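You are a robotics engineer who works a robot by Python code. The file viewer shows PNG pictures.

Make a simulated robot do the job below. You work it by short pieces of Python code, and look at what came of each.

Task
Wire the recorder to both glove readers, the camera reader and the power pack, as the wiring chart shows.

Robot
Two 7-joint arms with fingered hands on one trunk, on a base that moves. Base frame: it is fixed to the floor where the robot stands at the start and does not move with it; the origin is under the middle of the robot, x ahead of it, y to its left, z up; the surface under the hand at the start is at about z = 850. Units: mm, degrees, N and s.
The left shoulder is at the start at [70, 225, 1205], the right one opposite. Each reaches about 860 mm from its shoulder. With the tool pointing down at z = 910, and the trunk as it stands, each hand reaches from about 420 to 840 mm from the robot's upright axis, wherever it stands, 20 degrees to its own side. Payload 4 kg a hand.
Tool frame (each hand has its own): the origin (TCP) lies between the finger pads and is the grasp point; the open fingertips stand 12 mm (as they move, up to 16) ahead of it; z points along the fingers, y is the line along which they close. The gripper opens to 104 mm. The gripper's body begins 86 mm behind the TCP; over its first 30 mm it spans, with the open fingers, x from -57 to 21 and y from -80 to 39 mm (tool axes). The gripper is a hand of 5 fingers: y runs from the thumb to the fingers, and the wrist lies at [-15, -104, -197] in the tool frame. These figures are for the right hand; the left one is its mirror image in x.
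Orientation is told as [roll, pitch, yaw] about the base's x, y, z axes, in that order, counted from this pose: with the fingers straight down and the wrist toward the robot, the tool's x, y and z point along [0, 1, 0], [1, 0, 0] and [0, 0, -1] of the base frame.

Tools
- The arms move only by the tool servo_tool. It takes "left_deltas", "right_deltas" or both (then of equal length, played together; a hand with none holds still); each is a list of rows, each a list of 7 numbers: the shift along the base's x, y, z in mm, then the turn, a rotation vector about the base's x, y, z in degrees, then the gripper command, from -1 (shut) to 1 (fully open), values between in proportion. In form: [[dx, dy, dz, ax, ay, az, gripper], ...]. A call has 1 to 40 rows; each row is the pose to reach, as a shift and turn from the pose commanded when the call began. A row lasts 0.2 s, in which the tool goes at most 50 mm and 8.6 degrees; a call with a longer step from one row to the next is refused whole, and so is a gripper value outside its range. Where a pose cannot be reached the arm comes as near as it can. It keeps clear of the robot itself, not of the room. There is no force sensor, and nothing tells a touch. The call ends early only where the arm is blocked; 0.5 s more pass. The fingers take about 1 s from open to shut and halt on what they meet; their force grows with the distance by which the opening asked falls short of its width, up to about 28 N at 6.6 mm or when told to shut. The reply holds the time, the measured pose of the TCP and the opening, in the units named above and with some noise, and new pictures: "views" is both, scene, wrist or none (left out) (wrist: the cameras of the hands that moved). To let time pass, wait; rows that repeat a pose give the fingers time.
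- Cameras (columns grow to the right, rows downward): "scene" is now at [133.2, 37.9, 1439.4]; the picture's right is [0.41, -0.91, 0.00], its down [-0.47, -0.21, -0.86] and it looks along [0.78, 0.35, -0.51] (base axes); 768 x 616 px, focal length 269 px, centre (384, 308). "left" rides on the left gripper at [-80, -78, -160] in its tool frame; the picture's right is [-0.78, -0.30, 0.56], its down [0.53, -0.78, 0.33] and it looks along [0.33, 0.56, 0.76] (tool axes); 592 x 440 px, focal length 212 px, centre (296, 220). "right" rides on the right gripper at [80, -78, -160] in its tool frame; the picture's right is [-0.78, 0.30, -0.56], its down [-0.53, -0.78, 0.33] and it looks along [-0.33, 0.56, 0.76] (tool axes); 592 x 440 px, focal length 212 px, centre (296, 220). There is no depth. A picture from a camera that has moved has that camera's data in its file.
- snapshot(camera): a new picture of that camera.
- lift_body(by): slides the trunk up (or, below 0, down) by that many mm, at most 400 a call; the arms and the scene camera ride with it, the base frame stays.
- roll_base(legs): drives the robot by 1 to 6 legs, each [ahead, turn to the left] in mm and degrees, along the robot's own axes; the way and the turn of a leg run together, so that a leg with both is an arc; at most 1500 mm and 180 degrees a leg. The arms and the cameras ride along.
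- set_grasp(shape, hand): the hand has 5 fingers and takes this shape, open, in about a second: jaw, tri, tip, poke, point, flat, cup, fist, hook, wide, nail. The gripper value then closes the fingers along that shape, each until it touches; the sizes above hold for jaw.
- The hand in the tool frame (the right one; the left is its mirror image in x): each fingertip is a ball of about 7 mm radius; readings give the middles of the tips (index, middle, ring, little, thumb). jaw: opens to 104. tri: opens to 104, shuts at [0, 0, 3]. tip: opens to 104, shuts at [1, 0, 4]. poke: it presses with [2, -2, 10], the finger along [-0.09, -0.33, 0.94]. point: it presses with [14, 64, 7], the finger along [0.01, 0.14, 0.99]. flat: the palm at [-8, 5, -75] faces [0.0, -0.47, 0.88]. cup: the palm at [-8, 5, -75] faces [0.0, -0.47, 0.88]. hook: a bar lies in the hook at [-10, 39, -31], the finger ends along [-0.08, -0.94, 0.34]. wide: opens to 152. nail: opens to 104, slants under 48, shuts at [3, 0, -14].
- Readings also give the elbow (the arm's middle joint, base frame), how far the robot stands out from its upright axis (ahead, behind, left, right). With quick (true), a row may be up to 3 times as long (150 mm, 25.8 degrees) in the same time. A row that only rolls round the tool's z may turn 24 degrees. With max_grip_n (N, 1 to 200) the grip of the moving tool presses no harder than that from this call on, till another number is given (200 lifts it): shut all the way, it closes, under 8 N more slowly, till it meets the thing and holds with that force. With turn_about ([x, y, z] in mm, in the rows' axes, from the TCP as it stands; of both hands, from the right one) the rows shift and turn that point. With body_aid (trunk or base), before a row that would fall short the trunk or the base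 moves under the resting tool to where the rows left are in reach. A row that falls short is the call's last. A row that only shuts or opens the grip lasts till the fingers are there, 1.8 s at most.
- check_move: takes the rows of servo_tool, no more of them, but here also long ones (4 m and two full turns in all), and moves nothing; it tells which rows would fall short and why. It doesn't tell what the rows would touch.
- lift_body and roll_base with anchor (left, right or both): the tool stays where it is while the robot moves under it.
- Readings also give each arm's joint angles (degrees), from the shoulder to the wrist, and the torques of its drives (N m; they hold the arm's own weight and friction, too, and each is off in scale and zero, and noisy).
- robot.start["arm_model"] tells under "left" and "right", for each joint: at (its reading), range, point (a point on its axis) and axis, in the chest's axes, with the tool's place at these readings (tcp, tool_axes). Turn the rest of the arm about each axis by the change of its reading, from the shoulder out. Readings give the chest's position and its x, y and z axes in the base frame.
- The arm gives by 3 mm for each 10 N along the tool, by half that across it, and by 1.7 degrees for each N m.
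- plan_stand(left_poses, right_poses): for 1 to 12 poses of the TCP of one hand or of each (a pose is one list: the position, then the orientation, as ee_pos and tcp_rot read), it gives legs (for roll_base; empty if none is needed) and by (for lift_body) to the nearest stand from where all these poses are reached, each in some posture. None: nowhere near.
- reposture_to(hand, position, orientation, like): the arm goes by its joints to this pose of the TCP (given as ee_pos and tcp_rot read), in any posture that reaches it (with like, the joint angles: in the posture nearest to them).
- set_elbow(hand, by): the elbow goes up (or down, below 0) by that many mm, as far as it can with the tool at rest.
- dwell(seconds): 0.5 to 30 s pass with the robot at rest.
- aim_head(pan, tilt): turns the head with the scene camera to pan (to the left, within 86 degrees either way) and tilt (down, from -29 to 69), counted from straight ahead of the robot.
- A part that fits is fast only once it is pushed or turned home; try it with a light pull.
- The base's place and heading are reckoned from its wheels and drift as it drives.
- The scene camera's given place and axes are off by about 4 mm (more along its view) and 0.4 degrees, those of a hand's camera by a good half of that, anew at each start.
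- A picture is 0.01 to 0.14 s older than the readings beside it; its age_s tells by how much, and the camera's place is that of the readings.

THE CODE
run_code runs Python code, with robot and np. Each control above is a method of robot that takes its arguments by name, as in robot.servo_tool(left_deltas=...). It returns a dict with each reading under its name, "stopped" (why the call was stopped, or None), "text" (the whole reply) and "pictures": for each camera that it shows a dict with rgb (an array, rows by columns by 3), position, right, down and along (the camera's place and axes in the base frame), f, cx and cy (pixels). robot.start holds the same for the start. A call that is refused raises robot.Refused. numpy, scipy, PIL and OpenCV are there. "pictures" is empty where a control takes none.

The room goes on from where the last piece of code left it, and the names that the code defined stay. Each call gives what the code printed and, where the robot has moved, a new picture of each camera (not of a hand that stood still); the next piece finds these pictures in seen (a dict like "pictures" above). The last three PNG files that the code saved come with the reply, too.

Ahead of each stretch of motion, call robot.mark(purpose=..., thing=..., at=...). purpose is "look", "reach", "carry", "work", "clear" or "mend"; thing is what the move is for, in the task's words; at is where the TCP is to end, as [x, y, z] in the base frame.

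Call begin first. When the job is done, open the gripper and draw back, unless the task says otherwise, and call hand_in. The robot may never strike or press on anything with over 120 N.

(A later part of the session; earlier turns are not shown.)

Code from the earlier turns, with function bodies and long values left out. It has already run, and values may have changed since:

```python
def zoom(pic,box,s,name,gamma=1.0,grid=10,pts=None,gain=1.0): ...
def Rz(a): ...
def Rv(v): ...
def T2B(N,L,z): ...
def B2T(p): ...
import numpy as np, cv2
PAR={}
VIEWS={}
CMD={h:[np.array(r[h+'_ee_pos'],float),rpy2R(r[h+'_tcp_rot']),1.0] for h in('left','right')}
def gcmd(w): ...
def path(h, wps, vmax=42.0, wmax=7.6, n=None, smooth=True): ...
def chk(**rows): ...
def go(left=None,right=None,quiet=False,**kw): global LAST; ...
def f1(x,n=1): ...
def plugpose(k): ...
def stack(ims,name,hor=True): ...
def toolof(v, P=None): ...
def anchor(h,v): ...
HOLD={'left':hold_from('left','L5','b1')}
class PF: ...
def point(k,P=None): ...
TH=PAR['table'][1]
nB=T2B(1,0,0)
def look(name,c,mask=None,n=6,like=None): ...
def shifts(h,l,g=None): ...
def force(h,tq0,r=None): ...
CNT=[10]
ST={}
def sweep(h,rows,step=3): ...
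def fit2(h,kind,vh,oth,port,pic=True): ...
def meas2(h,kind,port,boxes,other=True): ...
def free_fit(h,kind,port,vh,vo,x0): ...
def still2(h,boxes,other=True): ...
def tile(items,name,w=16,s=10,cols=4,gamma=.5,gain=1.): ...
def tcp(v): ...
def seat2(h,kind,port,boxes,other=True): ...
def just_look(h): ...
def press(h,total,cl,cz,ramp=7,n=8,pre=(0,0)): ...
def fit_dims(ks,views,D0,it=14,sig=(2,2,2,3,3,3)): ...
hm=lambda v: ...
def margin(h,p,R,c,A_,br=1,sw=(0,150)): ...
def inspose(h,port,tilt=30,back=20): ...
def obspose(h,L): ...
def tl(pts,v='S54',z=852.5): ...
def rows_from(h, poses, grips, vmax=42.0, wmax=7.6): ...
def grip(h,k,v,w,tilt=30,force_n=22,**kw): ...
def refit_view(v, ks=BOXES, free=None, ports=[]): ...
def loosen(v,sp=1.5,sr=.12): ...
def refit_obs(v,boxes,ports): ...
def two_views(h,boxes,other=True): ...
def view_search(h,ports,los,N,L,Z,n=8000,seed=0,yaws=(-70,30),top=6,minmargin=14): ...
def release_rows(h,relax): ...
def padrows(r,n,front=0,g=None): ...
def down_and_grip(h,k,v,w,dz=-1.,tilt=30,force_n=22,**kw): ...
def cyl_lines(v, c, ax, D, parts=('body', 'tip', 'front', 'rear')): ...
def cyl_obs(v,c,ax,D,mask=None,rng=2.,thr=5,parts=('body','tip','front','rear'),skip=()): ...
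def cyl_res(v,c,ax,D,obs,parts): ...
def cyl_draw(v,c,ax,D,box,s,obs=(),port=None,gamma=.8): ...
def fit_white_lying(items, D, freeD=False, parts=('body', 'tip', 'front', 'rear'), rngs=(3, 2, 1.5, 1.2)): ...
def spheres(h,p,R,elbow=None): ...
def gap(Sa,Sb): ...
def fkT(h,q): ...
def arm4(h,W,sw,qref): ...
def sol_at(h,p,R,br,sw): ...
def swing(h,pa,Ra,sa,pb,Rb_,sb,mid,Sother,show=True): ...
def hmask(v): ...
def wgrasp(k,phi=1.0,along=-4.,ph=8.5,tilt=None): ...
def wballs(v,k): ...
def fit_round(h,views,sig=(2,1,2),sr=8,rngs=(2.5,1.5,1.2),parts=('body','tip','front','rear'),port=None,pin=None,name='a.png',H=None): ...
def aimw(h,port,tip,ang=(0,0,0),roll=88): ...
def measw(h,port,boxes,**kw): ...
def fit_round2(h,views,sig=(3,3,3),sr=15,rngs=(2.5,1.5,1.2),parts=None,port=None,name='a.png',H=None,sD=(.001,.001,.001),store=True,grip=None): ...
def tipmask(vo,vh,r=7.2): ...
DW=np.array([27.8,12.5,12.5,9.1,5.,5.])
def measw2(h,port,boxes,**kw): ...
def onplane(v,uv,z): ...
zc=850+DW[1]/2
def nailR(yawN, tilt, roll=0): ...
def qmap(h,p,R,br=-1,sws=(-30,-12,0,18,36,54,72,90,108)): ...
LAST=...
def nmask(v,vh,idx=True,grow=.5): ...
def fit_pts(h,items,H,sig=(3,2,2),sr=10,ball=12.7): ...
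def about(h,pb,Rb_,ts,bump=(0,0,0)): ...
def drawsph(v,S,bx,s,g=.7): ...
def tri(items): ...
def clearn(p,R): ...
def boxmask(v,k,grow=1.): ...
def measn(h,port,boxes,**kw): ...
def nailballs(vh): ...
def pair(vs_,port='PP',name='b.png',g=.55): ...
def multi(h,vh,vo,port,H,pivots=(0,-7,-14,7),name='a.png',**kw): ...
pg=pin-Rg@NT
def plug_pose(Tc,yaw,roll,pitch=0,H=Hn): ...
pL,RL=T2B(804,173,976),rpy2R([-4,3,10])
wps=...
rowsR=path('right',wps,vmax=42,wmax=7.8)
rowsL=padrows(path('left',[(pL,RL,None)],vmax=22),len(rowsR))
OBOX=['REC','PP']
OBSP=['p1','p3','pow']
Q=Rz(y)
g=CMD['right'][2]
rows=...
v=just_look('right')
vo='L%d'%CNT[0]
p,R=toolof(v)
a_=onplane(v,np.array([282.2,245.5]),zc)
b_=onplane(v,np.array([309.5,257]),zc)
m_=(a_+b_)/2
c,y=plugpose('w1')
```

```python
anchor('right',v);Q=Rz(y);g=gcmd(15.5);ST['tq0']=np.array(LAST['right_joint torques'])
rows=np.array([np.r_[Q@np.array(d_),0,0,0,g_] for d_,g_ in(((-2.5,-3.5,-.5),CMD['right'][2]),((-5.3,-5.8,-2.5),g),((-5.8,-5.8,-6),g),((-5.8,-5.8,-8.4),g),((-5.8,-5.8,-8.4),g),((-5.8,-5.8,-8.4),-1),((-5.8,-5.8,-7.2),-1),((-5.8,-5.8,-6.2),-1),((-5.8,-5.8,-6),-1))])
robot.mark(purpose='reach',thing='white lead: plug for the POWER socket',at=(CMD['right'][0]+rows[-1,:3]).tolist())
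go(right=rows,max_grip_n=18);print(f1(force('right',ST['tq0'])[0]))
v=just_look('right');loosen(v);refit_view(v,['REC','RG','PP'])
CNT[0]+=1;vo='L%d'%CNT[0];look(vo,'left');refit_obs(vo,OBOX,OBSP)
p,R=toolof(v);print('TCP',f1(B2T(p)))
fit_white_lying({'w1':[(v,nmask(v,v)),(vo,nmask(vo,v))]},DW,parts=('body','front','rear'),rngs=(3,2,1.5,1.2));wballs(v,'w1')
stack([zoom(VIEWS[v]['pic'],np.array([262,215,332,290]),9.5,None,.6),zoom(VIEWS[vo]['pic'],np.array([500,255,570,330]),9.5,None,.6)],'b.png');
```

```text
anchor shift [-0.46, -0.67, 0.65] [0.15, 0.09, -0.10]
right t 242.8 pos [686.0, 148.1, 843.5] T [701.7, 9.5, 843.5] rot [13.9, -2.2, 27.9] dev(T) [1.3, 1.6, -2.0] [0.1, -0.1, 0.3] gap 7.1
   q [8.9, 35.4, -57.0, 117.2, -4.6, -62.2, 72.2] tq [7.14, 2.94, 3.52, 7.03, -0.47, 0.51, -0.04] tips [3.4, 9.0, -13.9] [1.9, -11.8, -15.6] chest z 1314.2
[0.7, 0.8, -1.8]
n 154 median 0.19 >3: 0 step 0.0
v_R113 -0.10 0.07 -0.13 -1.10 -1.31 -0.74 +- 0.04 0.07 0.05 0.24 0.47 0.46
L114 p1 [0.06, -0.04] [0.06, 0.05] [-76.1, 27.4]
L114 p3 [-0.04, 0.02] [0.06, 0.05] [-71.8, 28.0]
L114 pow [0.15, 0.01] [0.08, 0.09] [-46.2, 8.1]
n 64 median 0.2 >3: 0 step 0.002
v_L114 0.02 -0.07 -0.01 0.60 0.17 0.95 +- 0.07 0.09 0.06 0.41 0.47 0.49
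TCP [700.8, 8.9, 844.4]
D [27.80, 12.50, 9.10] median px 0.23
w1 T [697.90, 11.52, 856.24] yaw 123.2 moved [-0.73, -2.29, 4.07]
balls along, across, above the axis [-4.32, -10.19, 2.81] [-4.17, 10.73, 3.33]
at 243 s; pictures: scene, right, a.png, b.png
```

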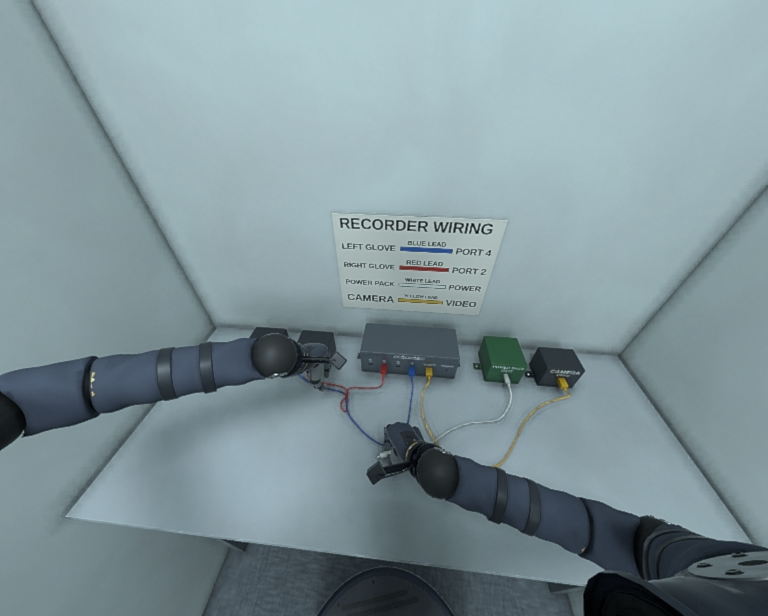

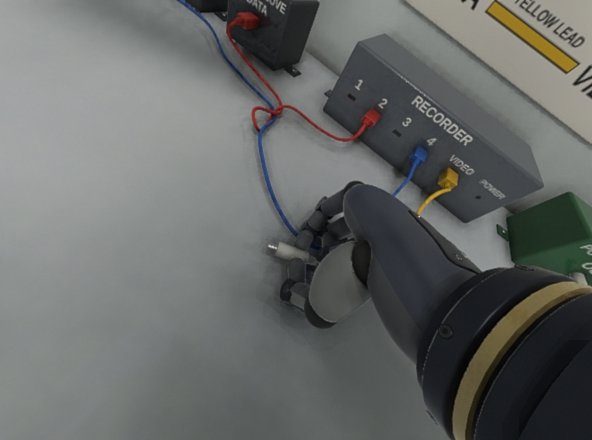

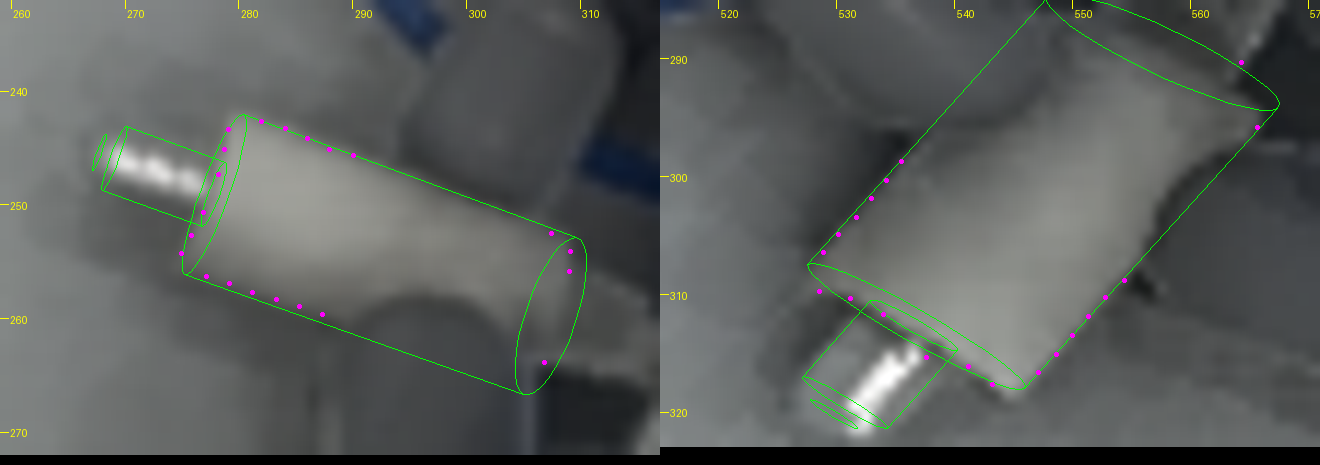

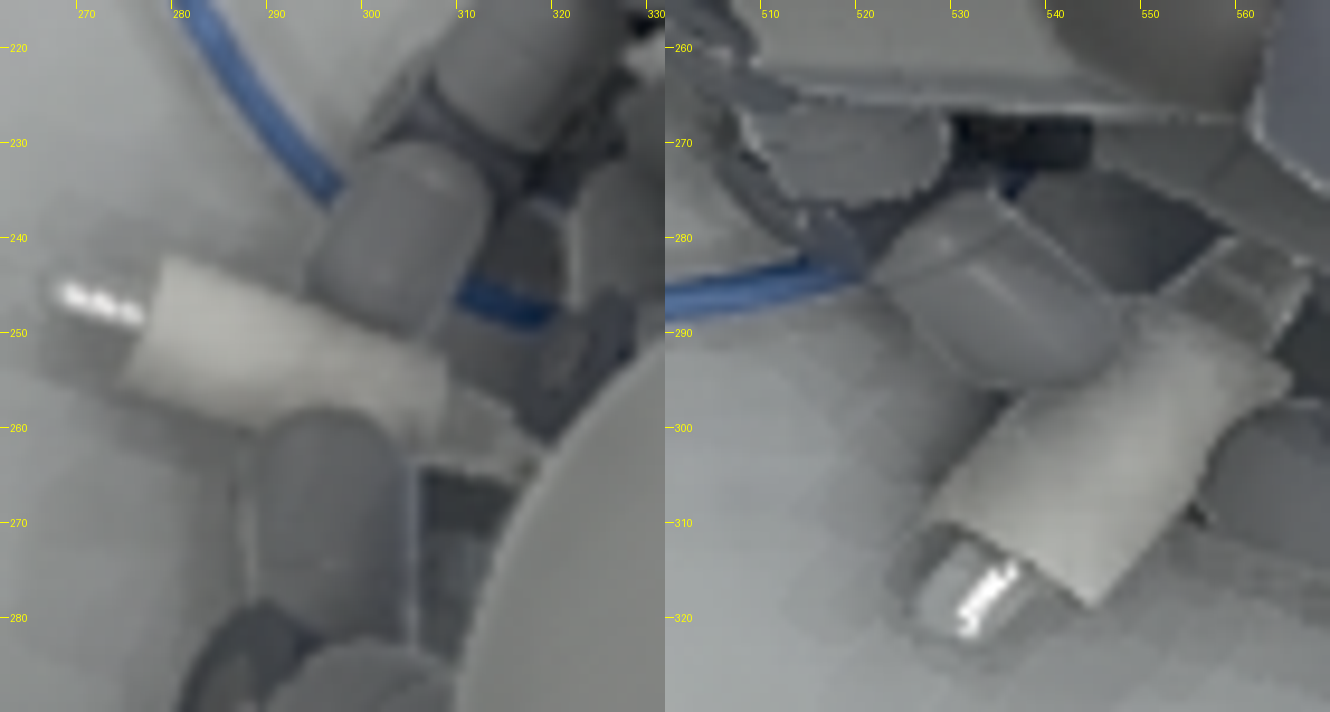

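```python
c,y=plugpose('w1');c=np.r_[c[:2],850+DW[1]/2];HOLD['right']=(R.T@(c-p),R.T@Rz(y));print(HOLD['right'][0],HOLD['right'][1][:,0])
anchor('right',v);ROLLW=62;H=HOLD['right'];cT=B2T(c)
def plug_pose(Tc,yaw,roll,pitch=0):
    H=HOLD['right'];Rw=Rz(TH+yaw)@Rv([0,-pitch,0])@Rv([roll,0,0]);R=Rw@H[1].T;return T2B(*Tc)-R@H[0],R
pl_=CMD['right'][0]+T2B(0,-1,24)
lift=np.array(shifts('right',[(0,0,5),(0,-.3,13),(0,-1,24)]))
keep=[x.copy() if hasattr(x,'copy') else x for x in CMD['right']];CMD['right'][0]=pl_
p2,R2=aimw('right','pow',(-9,0,0),(0,0,0),ROLLW)
wps=[plug_pose(*a)+(None,) for a in [((720,2,910),94,7,6),((772,-26,928),60,24,10),((832,-82,928),26,44,7),((872,-130,908),6,57,2)]]+[(p2,R2,None)]
rowsC=path('right',wps,vmax=30,wmax=8.0);print(len(rowsC));sweep('right',rowsC,2);CMD['right']=keep
allr=np.vstack([lift,rowsC+np.r_[lift[-1,:3],0,0,0,0]]);r=chk(right=allr)
SL=spheres('left',*CMD['left'][:2],np.array(LAST['left_elbow']));pc,Rc=CMD['right'][:2]
print([round(gap(spheres('right',pc+a[:3],Rv(a[3:6])@Rc),SL)) for a in allr]);clearn(p2+18*nB,R2);print(f1(B2T(point('pow'))))
```

```text
[  6.   -1.7 -10.8] [ 1.  -0.1  0.2]
anchor shift [0.43, 1.04, -1.07] [-0.05, -0.04, -0.02]
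18
[703, 7, 873] wrist [613, -81, 1057] cam [614, 23, 1046] low 19
[716, 2, 894] wrist [627, -78, 1082] cam [648, 25, 1075] low 39
[734, -7, 906] wrist [650, -77, 1101] cam [694, 19, 1095] low 49
[756, -18, 914] wrist [679, -80, 1114] cam [744, 3, 1108] low 55
[779, -33, 917] wrist [712, -92, 1121] cam [793, -26, 1111] low 56
[803, -54, 918] wrist [746, -117, 1124] cam [839, -70, 1109] low 55
[829, -78, 918] wrist [780, -152, 1123] cam [879, -124, 1101] low 54
[853, -109, 908] wrist [806, -197, 1108] cam [907, -189, 1078] low 42
[885, -129, 890] wrist [835, -234, 1081] cam [934, -238, 1044] low 20
every row is in reach
right fingertips at the last pose, as now bent (base frame): [[904.0, 31.0, 884.0], [888.0, 0.0, 916.0], [871.0, -3.0, 921.0], [860.0, -7.0, 925.0], [901.0, 41.0, 903.0]]
[138, 133, 127, 120, 103, 81, 63, 52, 48, 54, 70, 93, 122, 145, 163, 183, 208, 234, 260, 272, 278]
   (2.4, -34, -20) before face 8.9 L -132 z 924 over table 66.4
   (-4.5, -44, -54) before face 17.5 L -153 z 950 over table 87.0
   (4.8, -25, -85) before face 14.6 L -191 z 950 over table 83.7
   (4, 24, -23) before face 14.1 L -164 z 876 over table 18.5
   (6, 42, -41) before face 17.6 L -188 z 870 over table 11.8
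   (11, 32, -72) before face 16.1 L -210 z 894 over table 33.3
[927.5, -141.1, 892.0]
at 243 s; pictures: scene
```

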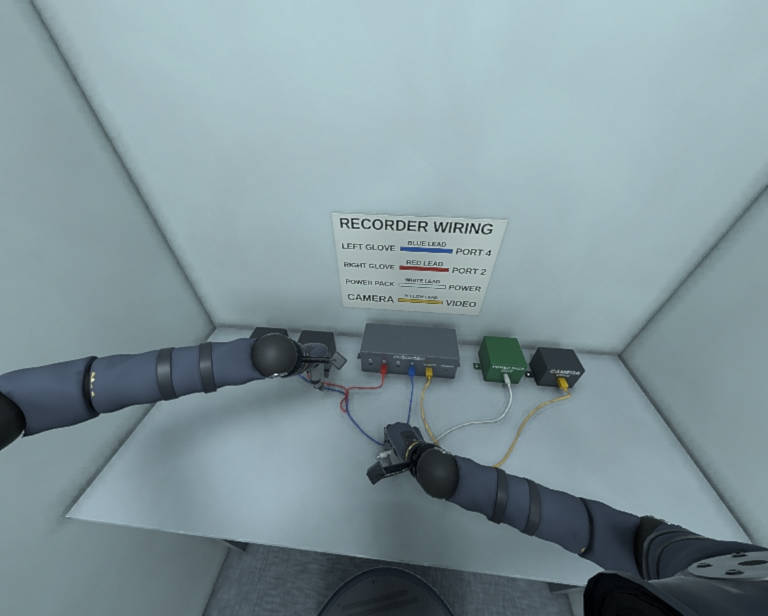

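```python
robot.mark(purpose='carry',thing='white lead: plug to the POWER socket',at=p2.tolist())
go(right=lift)
a=robot.snapshot(camera='right')['pictures']['right'];b=robot.snapshot(camera='left')['pictures']['left']
for q in(a,b): q['f32']=q['rgb'].astype(np.float32)
stack([zoom(a,np.array([250,205,350,305]),6.6,None,.6),zoom(b,np.array([492,225,592,325]),6.6,None,.6)],'b.png');
```

```text
right t 243.8 pos [686.7, 146.4, 869.5] T [702.1, 7.7, 869.5] rot [13.9, -2.2, 27.9] dev(T) [1.3, -0.2, 1.1] [0.1, -0.0, 0.3] gap 7.0
   q [10.5, 36.7, -56.8, 121.6, -2.3, -66.0, 71.8] tq [7.47, 2.66, 3.74, 7.02, -0.49, 0.55, -0.06] tips [3.4, 9.0, -13.9] [1.9, -11.8, -15.6] chest z 1314.0
at 244 s; pictures: scene, right, b.png
```

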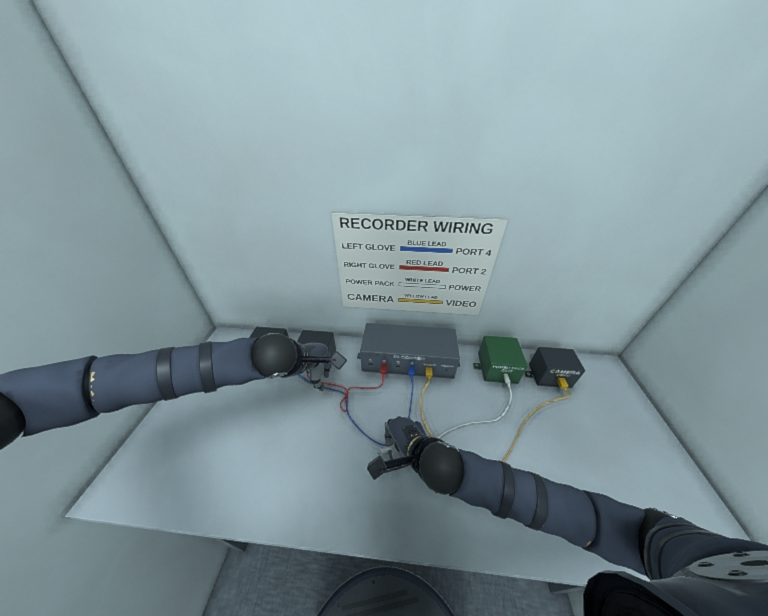

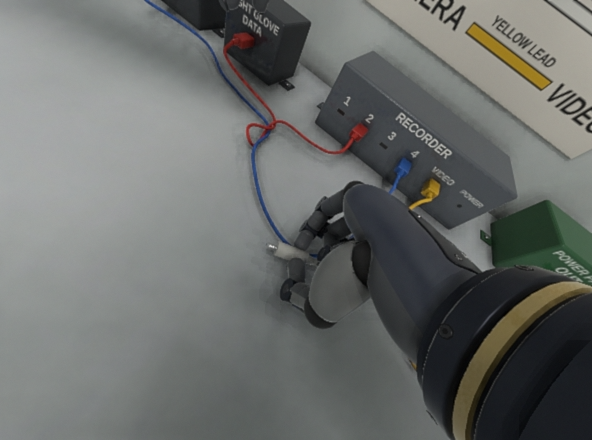

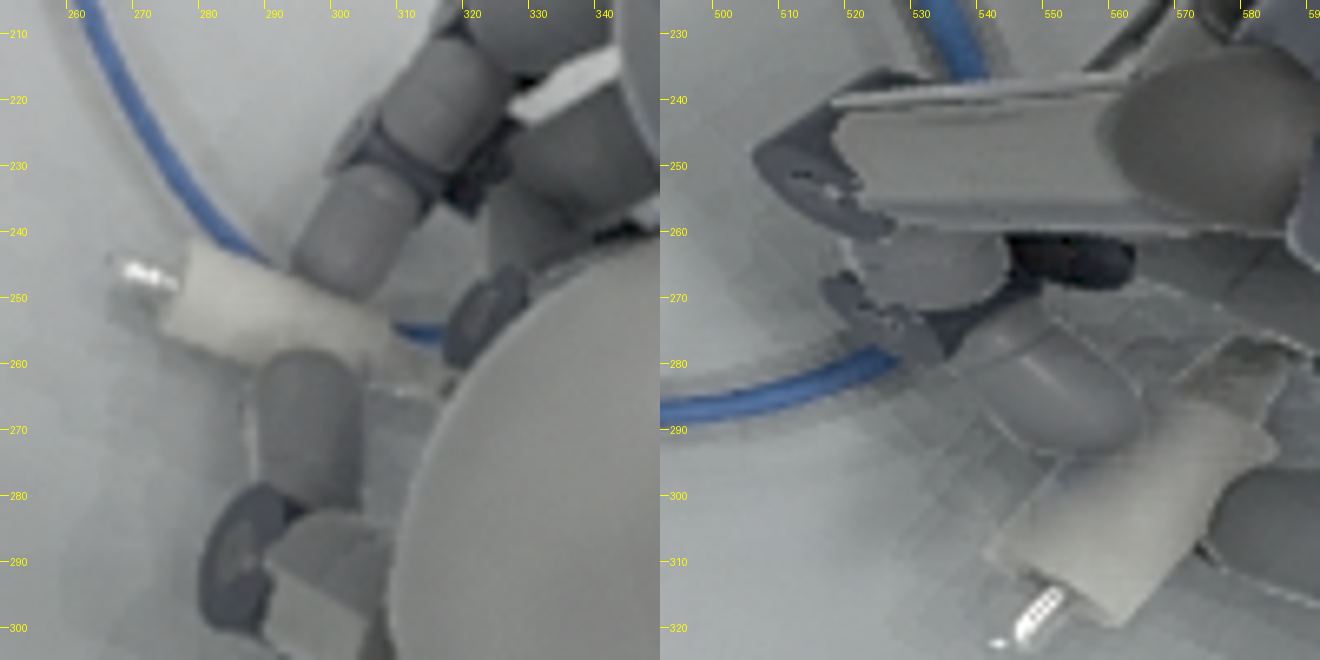

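```python
go(right=rowsC)
H1=(HOLD['right'][0].copy(),HOLD['right'][1].copy())
OBSP=['p1','p3']
vh,vo=two_views('right',['REC','PP','RG']);print(' TCP',f1(B2T(toolof(vh)[0]),2))
V,out=multi('right',vh,vo,'pow',H1)
```

```text
right t 247.8 pos [901.1, 46.1, 885.2] T [892.4, -133.0, 885.2] rot [4.2, 59.7, -89.3] dev(T) [0.4, -1.5, 0.3] [0.3, -0.1, 0.2] gap 6.4
   q [12.5, 17.9, 4.1, 91.5, 36.4, -92.5, 119.0] tq [10.67, 5.0, 2.09, 7.7, 0.4, 0.35, 0.01] tips [3.4, 9.0, -13.9] [1.9, -11.8, -15.6] chest z 1314.4
n 100 median 0.49 >3: 0 step 0.0
v_R115 0.02 -0.06 -0.01 -0.23 -2.64 0.84 +- 0.04 0.09 0.03 0.18 0.11 0.19
L115 p1 [0.07, -0.01] [0.06, 0.05] [-72.9, 25.7]
L115 p3 [-0.01, 0.03] [0.06, 0.05] [-67.9, 25.1]
n 56 median 0.19 >3: 0 step 0.001
v_L115 -0.03 -0.03 -0.06 0.56 0.48 1.42 +- 0.09 0.09 0.06 0.41 0.53 0.51
 true-cmd [0.07, -3.89, 0.95]
 TCP [892.08, -135.41, 885.83]
start 0  x [1.62, -0.48, 0.15, -0.49, -0.01, -0.00, -0.00, -0.00] n [28, 25] median px 0.16 balls in plug frame [-5.9, -9.7, 2.7, -5.8, 11.2, 3.2] plug in tool [7.7, -1.3, -10.5]
 tip rel. pow: N,L,z [-7.32, -4.44, 0.69] turn about L,z [-0.3, -0.4]
    tilt 13.1
start -7  x [1.63, -0.48, -0.05, 6.40, -0.19, -0.00, -0.00, -0.00] n [28, 25] median px 0.15 balls in plug frame [-5.9, -9.7, 2.6, -5.7, 11.2, 3.4] plug in tool [7.7, -1.3, -10.5]
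 tip rel. pow: N,L,z [-7.32, -4.46, 0.72] turn about L,z [-0.4, -0.5]
    tilt 13.0
start -14  x [1.28, -0.62, -1.00, 7.94, 1.44, -0.00, -0.00, 0.00] n [28, 21] median px 0.19 balls in plug frame [-5.7, -9.5, 3.8, -4.8, 11.4, 4.8] plug in tool [7.4, -1.2, -9.8]
 tip rel. pow: N,L,z [-7.59, -5.38, 1.89] turn about L,z [-4.6, -4.3]
    tilt 7.5
start 7  x [1.58, -0.45, 0.36, -7.53, 0.35, -0.00, -0.00, -0.00] n [28, 25] median px 0.11 balls in plug frame [-5.9, -9.7, 2.8, -5.7, 11.2, 3.1] plug in tool [7.7, -1.4, -10.5]
 tip rel. pow: N,L,z [-7.33, -4.47, 0.74] turn about L,z [-0.4, -0.5]
    tilt 13.0
at 248 s; pictures: scene, right, z.png
```

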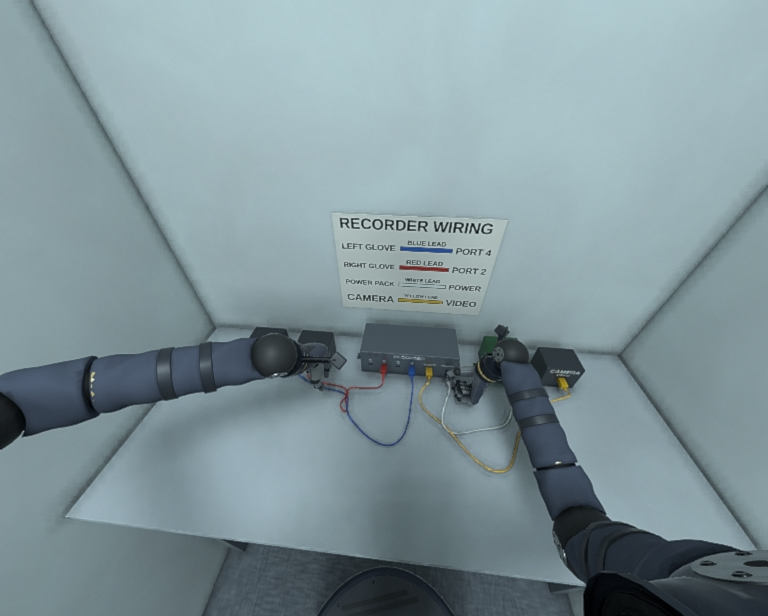

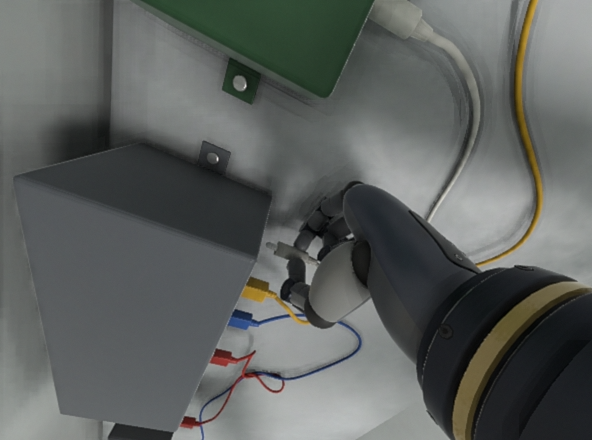

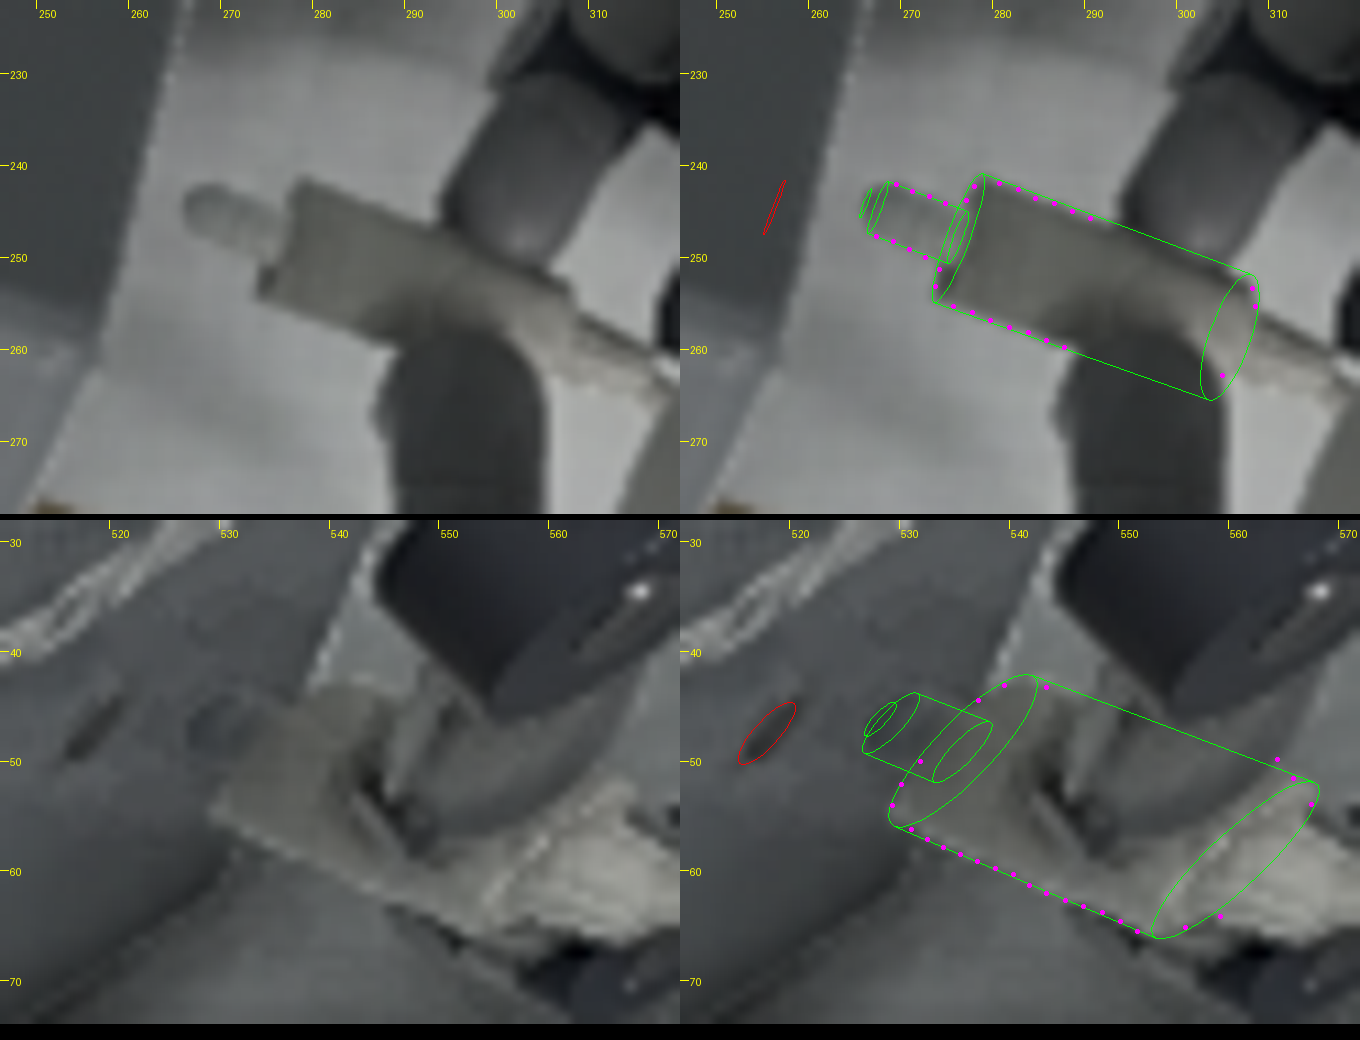

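```python
anchor('right',vh)
p2,R2=aimw('right','pow',(-1.8,0,0),(0,0,0),ROLLW)
rows=path('right',[(p2,R2,None)],vmax=4,wmax=3,n=3);print(len(rows))
robot.mark(purpose='carry',thing='white lead: plug to the POWER socket',at=p2.tolist())
go(right=rows)
vh,vo,d,a=measn('right','pow',['REC','PP','RG'],rngs=(2,1.5,1.2),sig=(1,1,1),sr=3)
```

```text
anchor shift [0.07, -3.89, 0.95] [0.32, -0.12, 0.03]
3
right t 248.7 pos [906.2, 51.7, 884.2] T [898.5, -128.5, 884.2] rot [3.8, 58.7, -89.4] dev(T) [1.0, 2.8, -0.9] [0.0, 0.0, -0.1] gap 6.4
   q [14.1, 17.5, 3.0, 90.0, 35.2, -92.8, 119.6] tq [11.54, 5.12, 2.19, 7.23, 0.4, 0.33, -0.04] tips [3.4, 9.0, -13.9] [1.9, -11.8, -15.6] chest z 1314.4
n 93 median 0.52 >3: 0 step 0.0
v_R116 0.16 -0.06 -0.17 -0.30 -2.66 0.70 +- 0.03 0.09 0.03 0.20 0.10 0.17
L116 p1 [0.07, -0.03] [0.06, 0.05] [-74.1, 27.1]
L116 p3 [-0.01, 0.02] [0.07, 0.05] [-66.8, 24.9]
n 52 median 0.17 >3: 0 step 0.004
v_L116 -0.03 -0.03 -0.03 0.54 0.41 1.36 +- 0.09 0.09 0.08 0.43 0.60 0.53
 true-cmd [0.79, 0.89, -0.15]
 TCP [898.28, -130.40, 884.96]
 x [0.11, 0.03, 0.04, 0.55, 0.48, 0.00, -0.00, 0.00] n [17, 24] median px 0.21 balls in plug frame [-6.1, -9.7, 2.7, -5.8, 11.2, 3.0] plug in tool [7.8, -1.4, -10.5]
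 tip rel. pow: N,L,z [-0.99, 0.92, -0.01] turn about L,z [-0.3, 0.3]
at 249 s; pictures: scene, right, a.png
```

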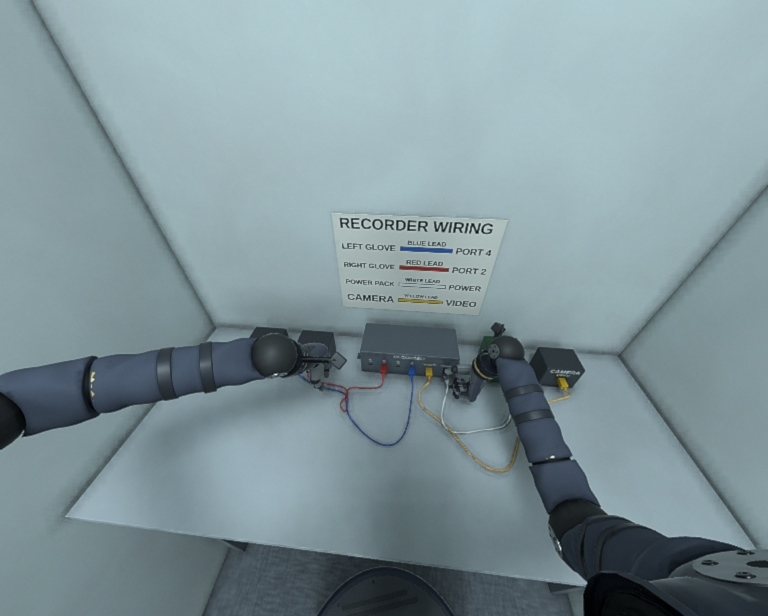

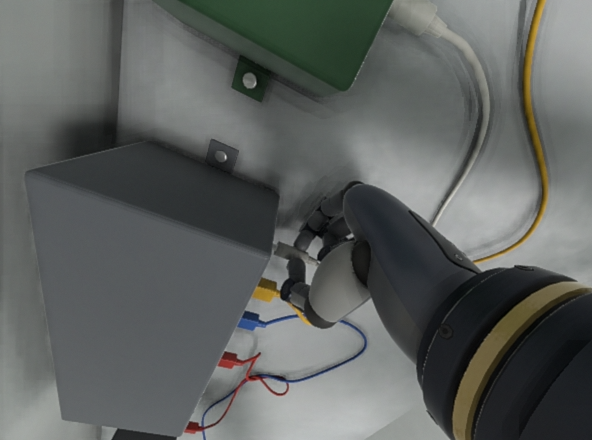

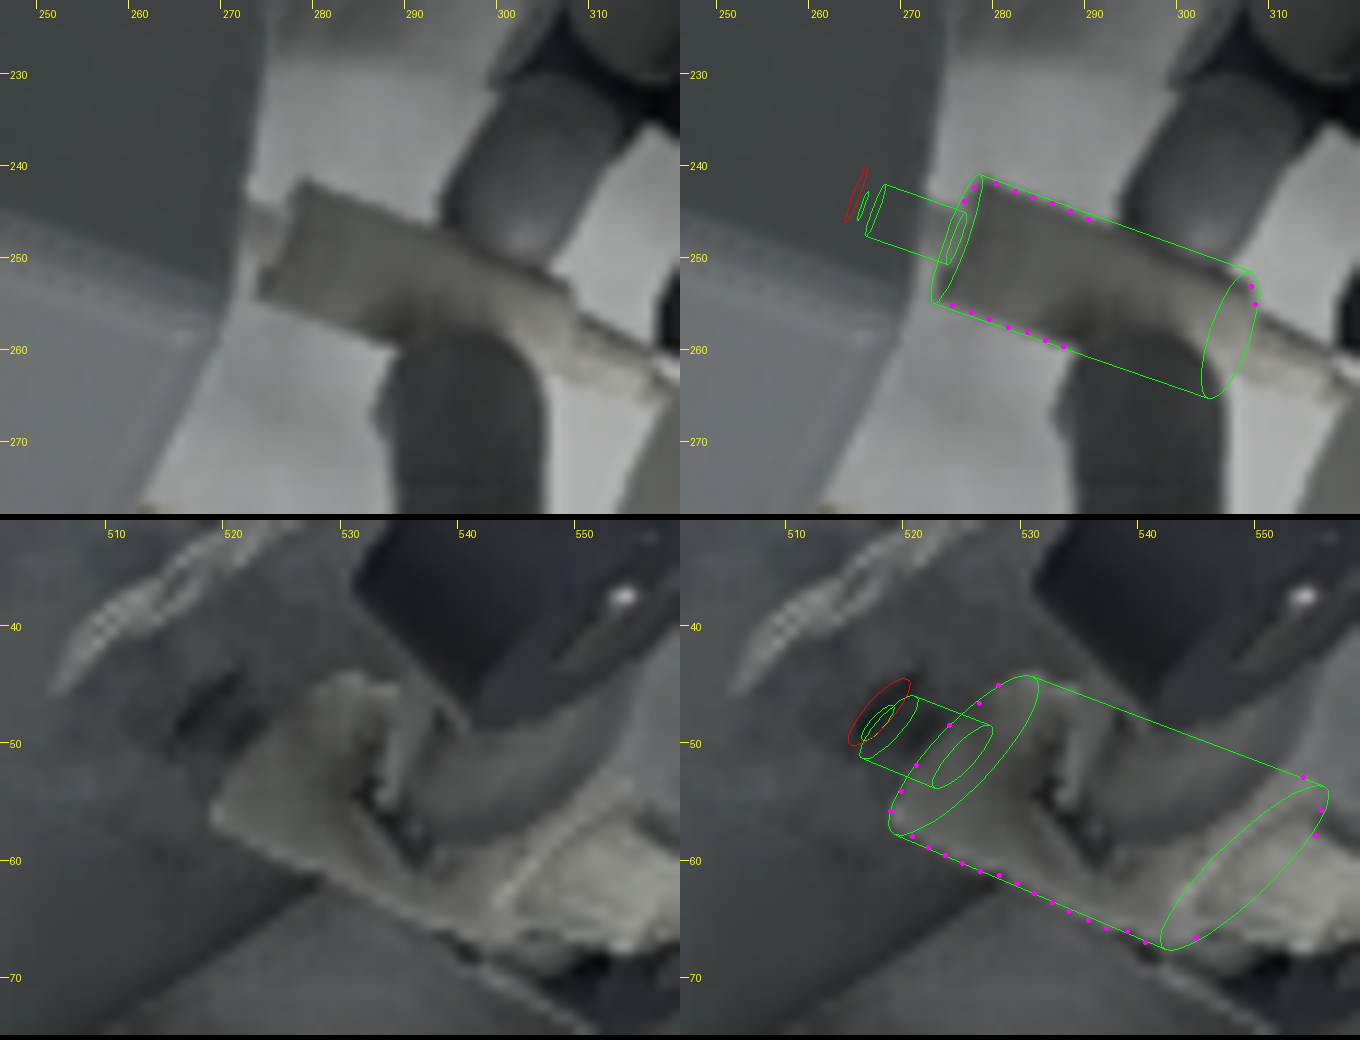

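```python
anchor('right',vh)
cl,cz=-d[1]-.1,-d[2]
ST['tq0']=np.array(LAST['right_joint torques']);ST['p0']=CMD['right'][0]+T2B(-d[0],cl,cz)
robot.mark(purpose='work',thing='white lead: press the plug into the POWER socket',at=(ST['p0']+9*nB).tolist())
go(right=shifts('right',[(.2,cl,cz),(1.2,cl,cz),(2.4,cl,cz),(3.5,cl,cz+.1)]));print(' force',f1(force('right',ST['tq0'])[0]))
vh,vo,d,a=measn('right','pow',['REC','PP','RG'],rngs=(2,1.5,1.2),sig=(1.5,1,1),sr=3)
```

```text
anchor shift [0.79, 0.89, -0.15] [0.08, -0.10, -0.46]
right t 249.7 pos [908.6, 52.7, 884.3] T [901.1, -128.0, 884.3] rot [3.8, 58.7, -89.4] dev(T) [-0.7, 3.4, -0.8] [-0.1, 0.1, 0.4] gap 6.4
   q [14.5, 17.6, 3.0, 89.3, 35.2, -92.6, 119.3] tq [11.92, 5.17, 2.53, 7.64, 0.3, 0.77, 0.02] tips [3.4, 9.0, -13.9] [1.9, -11.8, -15.6] chest z 1314.4
 force [2.0, 0.2, 0.1]
n 85 median 0.55 >3: 0 step 0.0
v_R117 0.15 -0.05 -0.04 0.31 -1.89 0.40 +- 0.04 0.09 0.02 0.20 0.10 0.17
L117 p1 [-0.00, -0.03] [0.06, 0.05] [-72.9, 26.3]
L117 p3 [0.01, 0.01] [0.06, 0.05] [-70.6, 27.2]
n 52 median 0.17 >3: 0 step 0.002
v_L117 -0.02 -0.05 -0.02 0.56 0.38 1.13 +- 0.09 0.09 0.08 0.43 0.60 0.52
 true-cmd [-1.13, 0.11, -0.30]
 TCP [900.64, -131.31, 884.77]
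 x [-0.26, -0.10, -0.10, -0.46, 2.04, 0.00, -0.00, 0.00] n [14, 26] median px 0.11 balls in plug frame [-6.2, -9.4, 2.9, -5.1, 11.5, 3.1] plug in tool [7.5, -1.3, -10.5]
 tip rel. pow: N,L,z [1.10, 0.27, 0.49] turn about L,z [-2.3, 0.8]
at 250 s; pictures: scene, a.png
```

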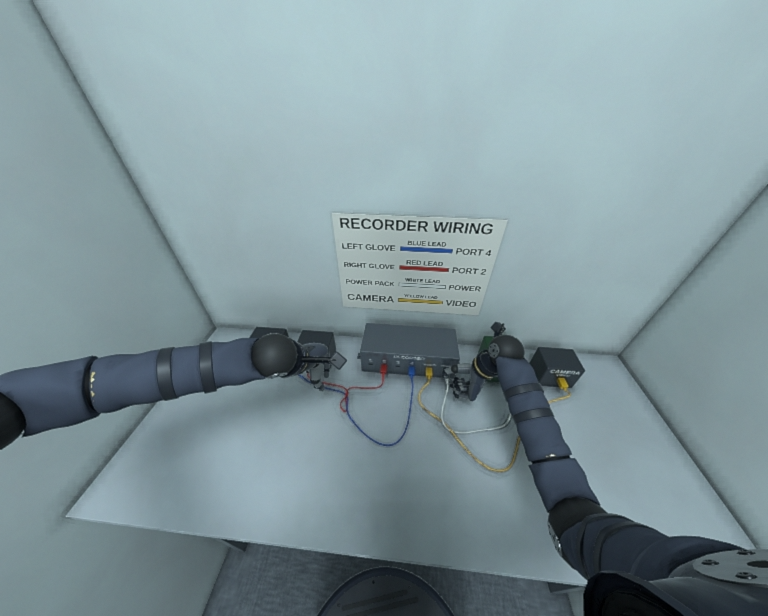

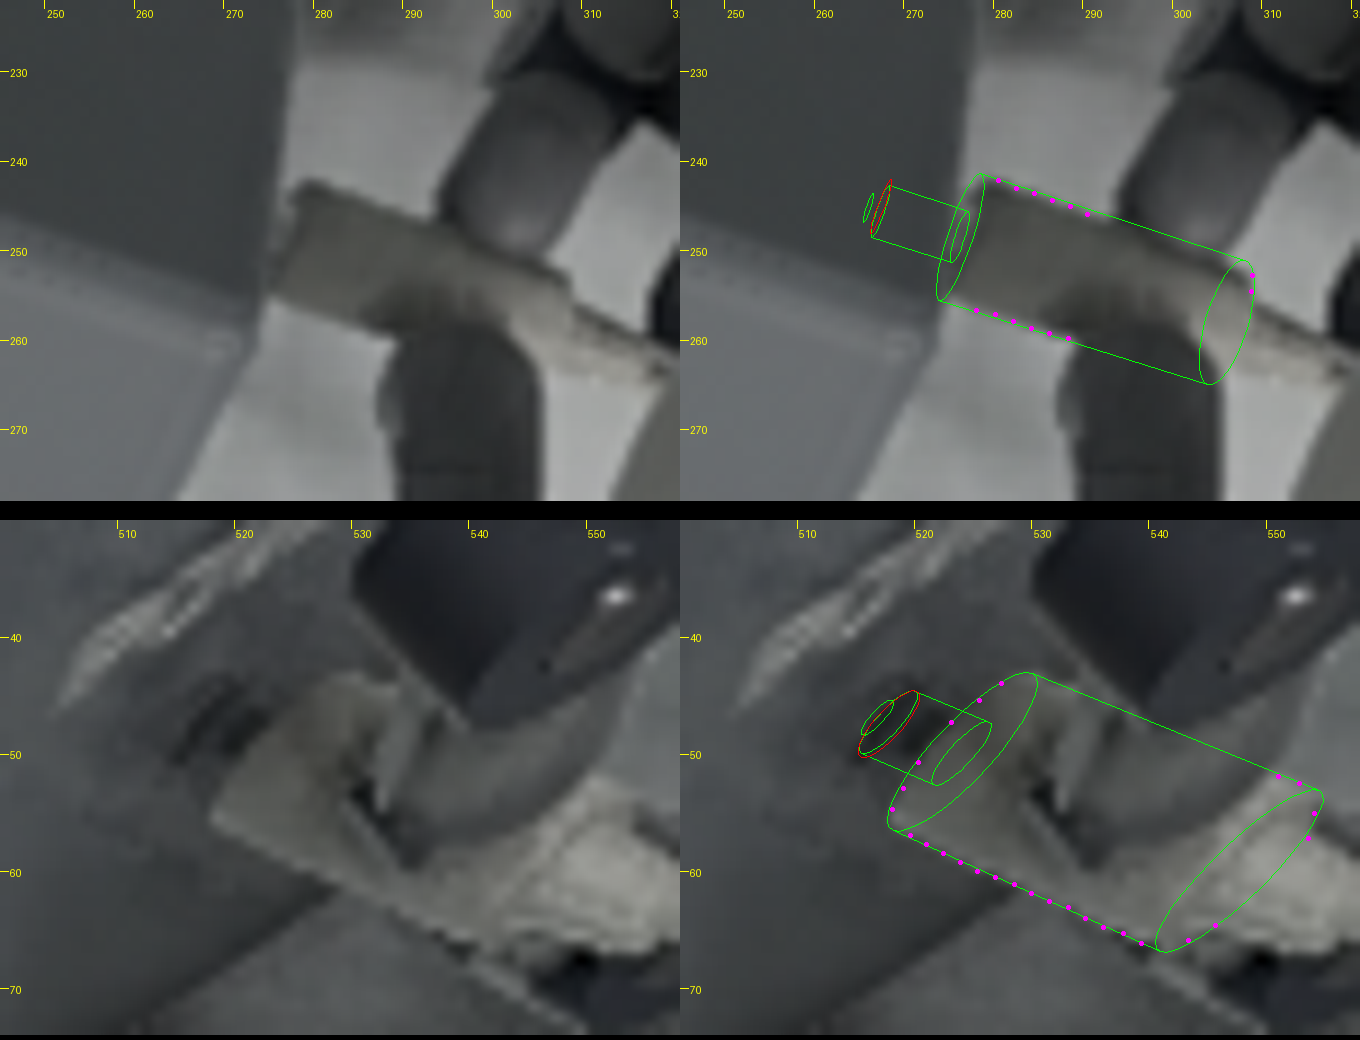

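```python
press('right',8,.08,.28,ramp=6,n=5)
vh,vo,d,a=measn('right','pow',['REC','PP','RG'],rngs=(3,2,1.5,1.2),sig=(2.5,1,1),sr=3)
```

```text
right t 251.0 pos [912.6, 54.3, 885.9] T [905.3, -127.3, 885.9] rot [3.5, 58.5, -89.8] dev(T) [-4.5, 3.7, -0.8] [-0.2, 0.3, 0.3] gap 6.3
   q [15.6, 17.5, 2.7, 88.1, 35.1, -92.7, 119.3] tq [15.33, 5.59, 3.23, 8.0, -0.02, 1.99, 0.11] tips [3.3, 9.6, -14.1] [0.6, -11.4, -16.0] chest z 1314.4
 force [7.9, 0.8, 0.1]
n 80 median 0.52 >3: 0 step 0.0
v_R118 0.12 -0.03 0.02 -0.44 -1.80 0.17 +- 0.04 0.09 0.02 0.21 0.10 0.17
L118 p1 [-0.04, 0.01] [0.06, 0.05] [-69.3, 24.7]
L118 p3 [0.10, -0.16] [0.07, 0.06] [-58.4, 17.1]
n 55 median 0.26 >3: 0 step 0.01
v_L118 -0.01 -0.08 -0.01 0.51 -0.85 -0.72 +- 0.09 0.09 0.09 0.44 0.60 0.56
 true-cmd [-4.82, 0.65, -0.90]
 TCP [904.96, -130.29, 885.85]
 x [-0.97, -0.96, -0.12, 1.07, 1.13, 0.00, -0.00, 0.00] n [9, 24] median px 0.11 balls in plug frame [-5.7, -8.9, 3.1, -5.3, 12.4, 3.3] plug in tool [6.7, -0.2, -10.5]
 tip rel. pow: N,L,z [4.48, 1.49, 0.73] turn about L,z [-2.6, 2.2]
at 251 s; pictures: scene, right, a.png
```

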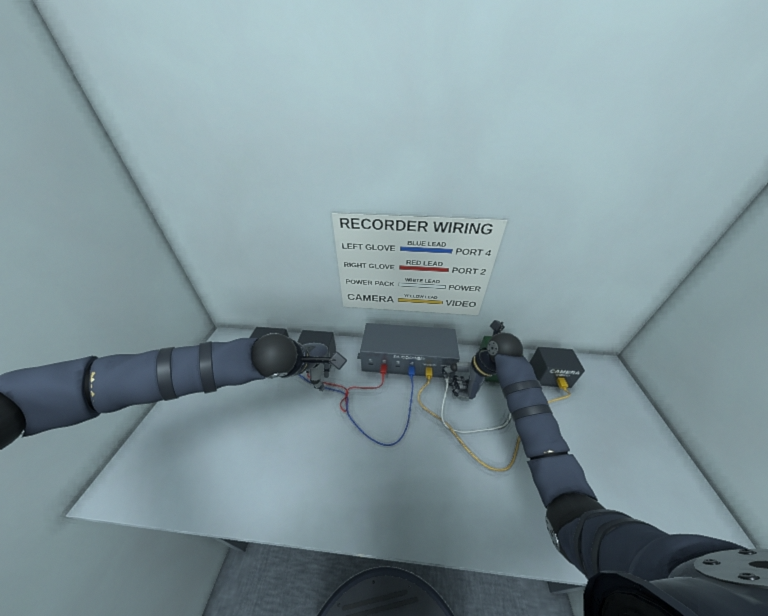

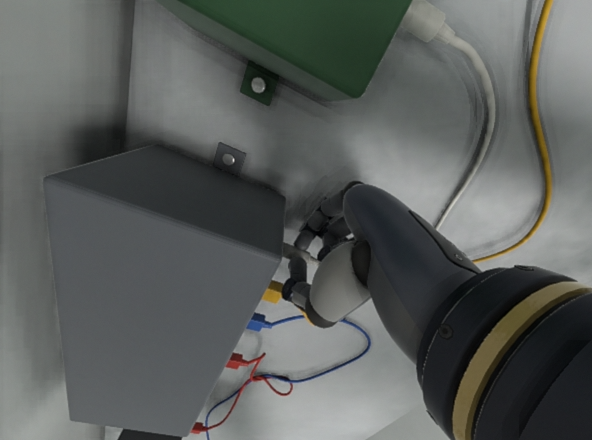

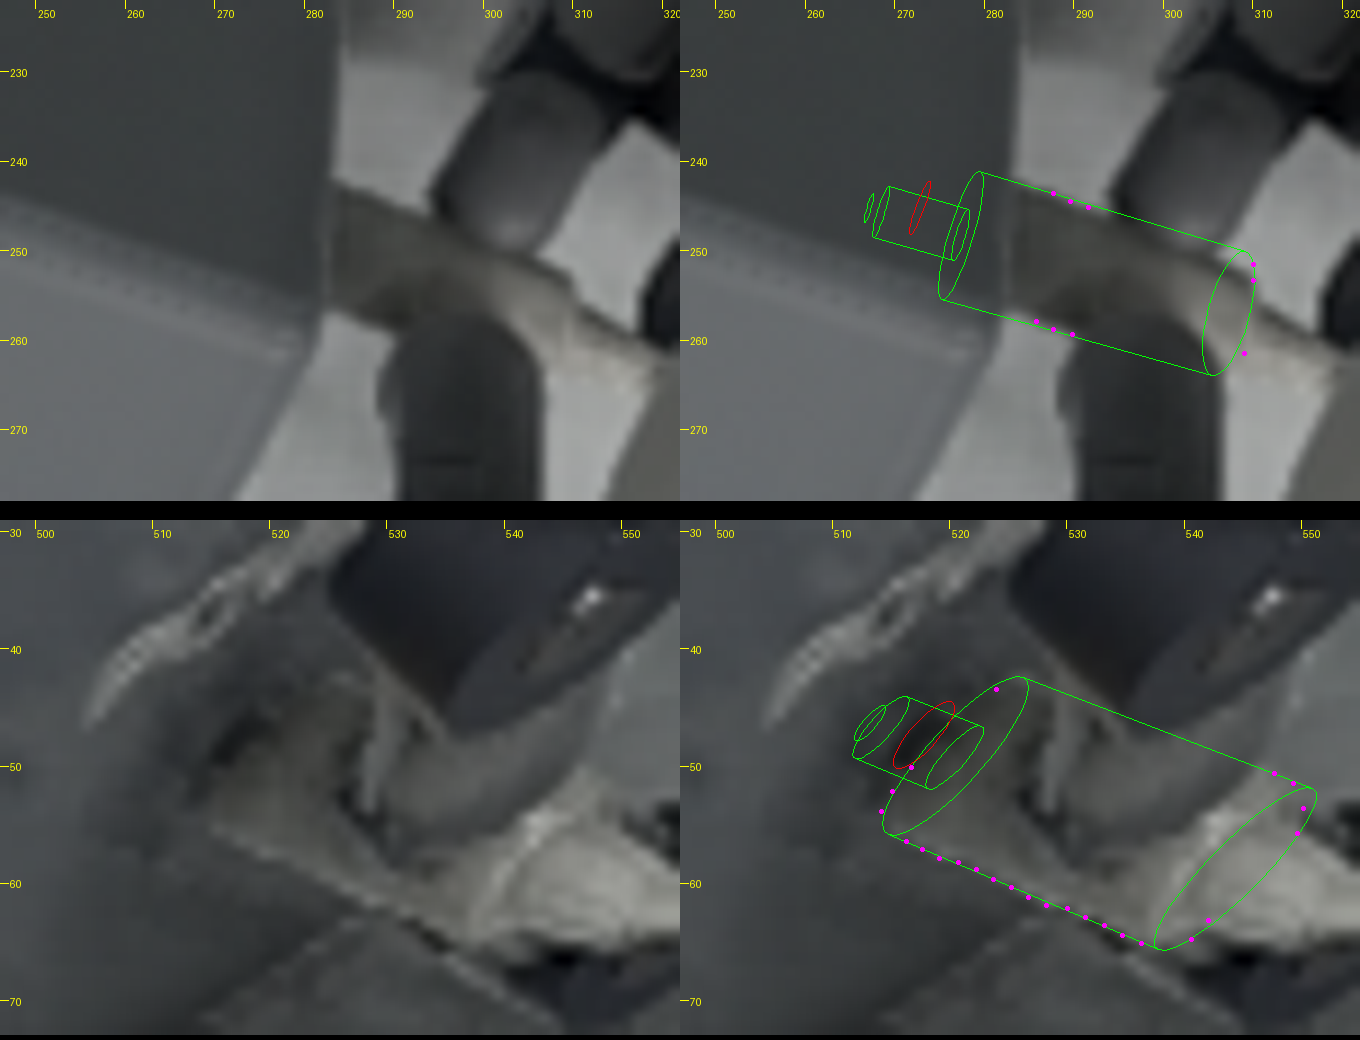

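```python
press('right',9,.06,.16,ramp=6,n=5)
vh,vo,d,a=measn('right','pow',['REC','PP','RG'],rngs=(3,2,1.5,1.2),sig=(2.5,1,1),sr=3)
```

```text
right t 252.1 pos [919.0, 55.8, 884.7] T [911.9, -127.0, 884.7] rot [3.3, 58.5, -90.1] dev(T) [-6.9, 3.5, -3.0] [-0.2, 0.4, 0.1] gap 6.3
   q [17.0, 17.5, 2.5, 86.1, 35.0, -92.5, 118.8] tq [19.27, 6.48, 3.92, 9.34, 0.03, 3.02, 0.2] tips [3.0, 10.8, -14.3] [0.2, -11.4, -15.5] chest z 1315.0
 force [11.8, 0.9, 3.3]
n 91 median 0.46 >3: 0 step 0.001
v_R119 0.09 -0.00 -0.06 0.12 -2.02 1.09 +- 0.04 0.10 0.02 0.23 0.10 0.15
L119 p1 [-0.04, 0.05] [0.06, 0.05] [-74.9, 29.8]
L119 p3 [-0.00, -0.02] [0.06, 0.05] [-65.5, 23.9]
n 52 median 0.18 >3: 0 step 0.004
v_L119 -0.01 -0.03 -0.02 -0.00 0.17 2.21 +- 0.09 0.09 0.08 0.43 0.60 0.54
 true-cmd [-7.42, -0.15, -1.59]
 TCP [911.36, -130.73, 886.12]
 x [-1.29, -0.42, 0.62, 0.09, 0.96, -0.00, -0.00, 0.00] n [2, 25] median px 0.11 balls in plug frame [-5.1, -9.5, 2.6, -4.1, 12.9, 2.0] plug in tool [5.7, 0.5, -11.4]
 tip rel. pow: N,L,z [9.62, 0.47, 1.10] turn about L,z [-3.2, 2.7]
at 252 s; pictures: scene, right, a.png
```

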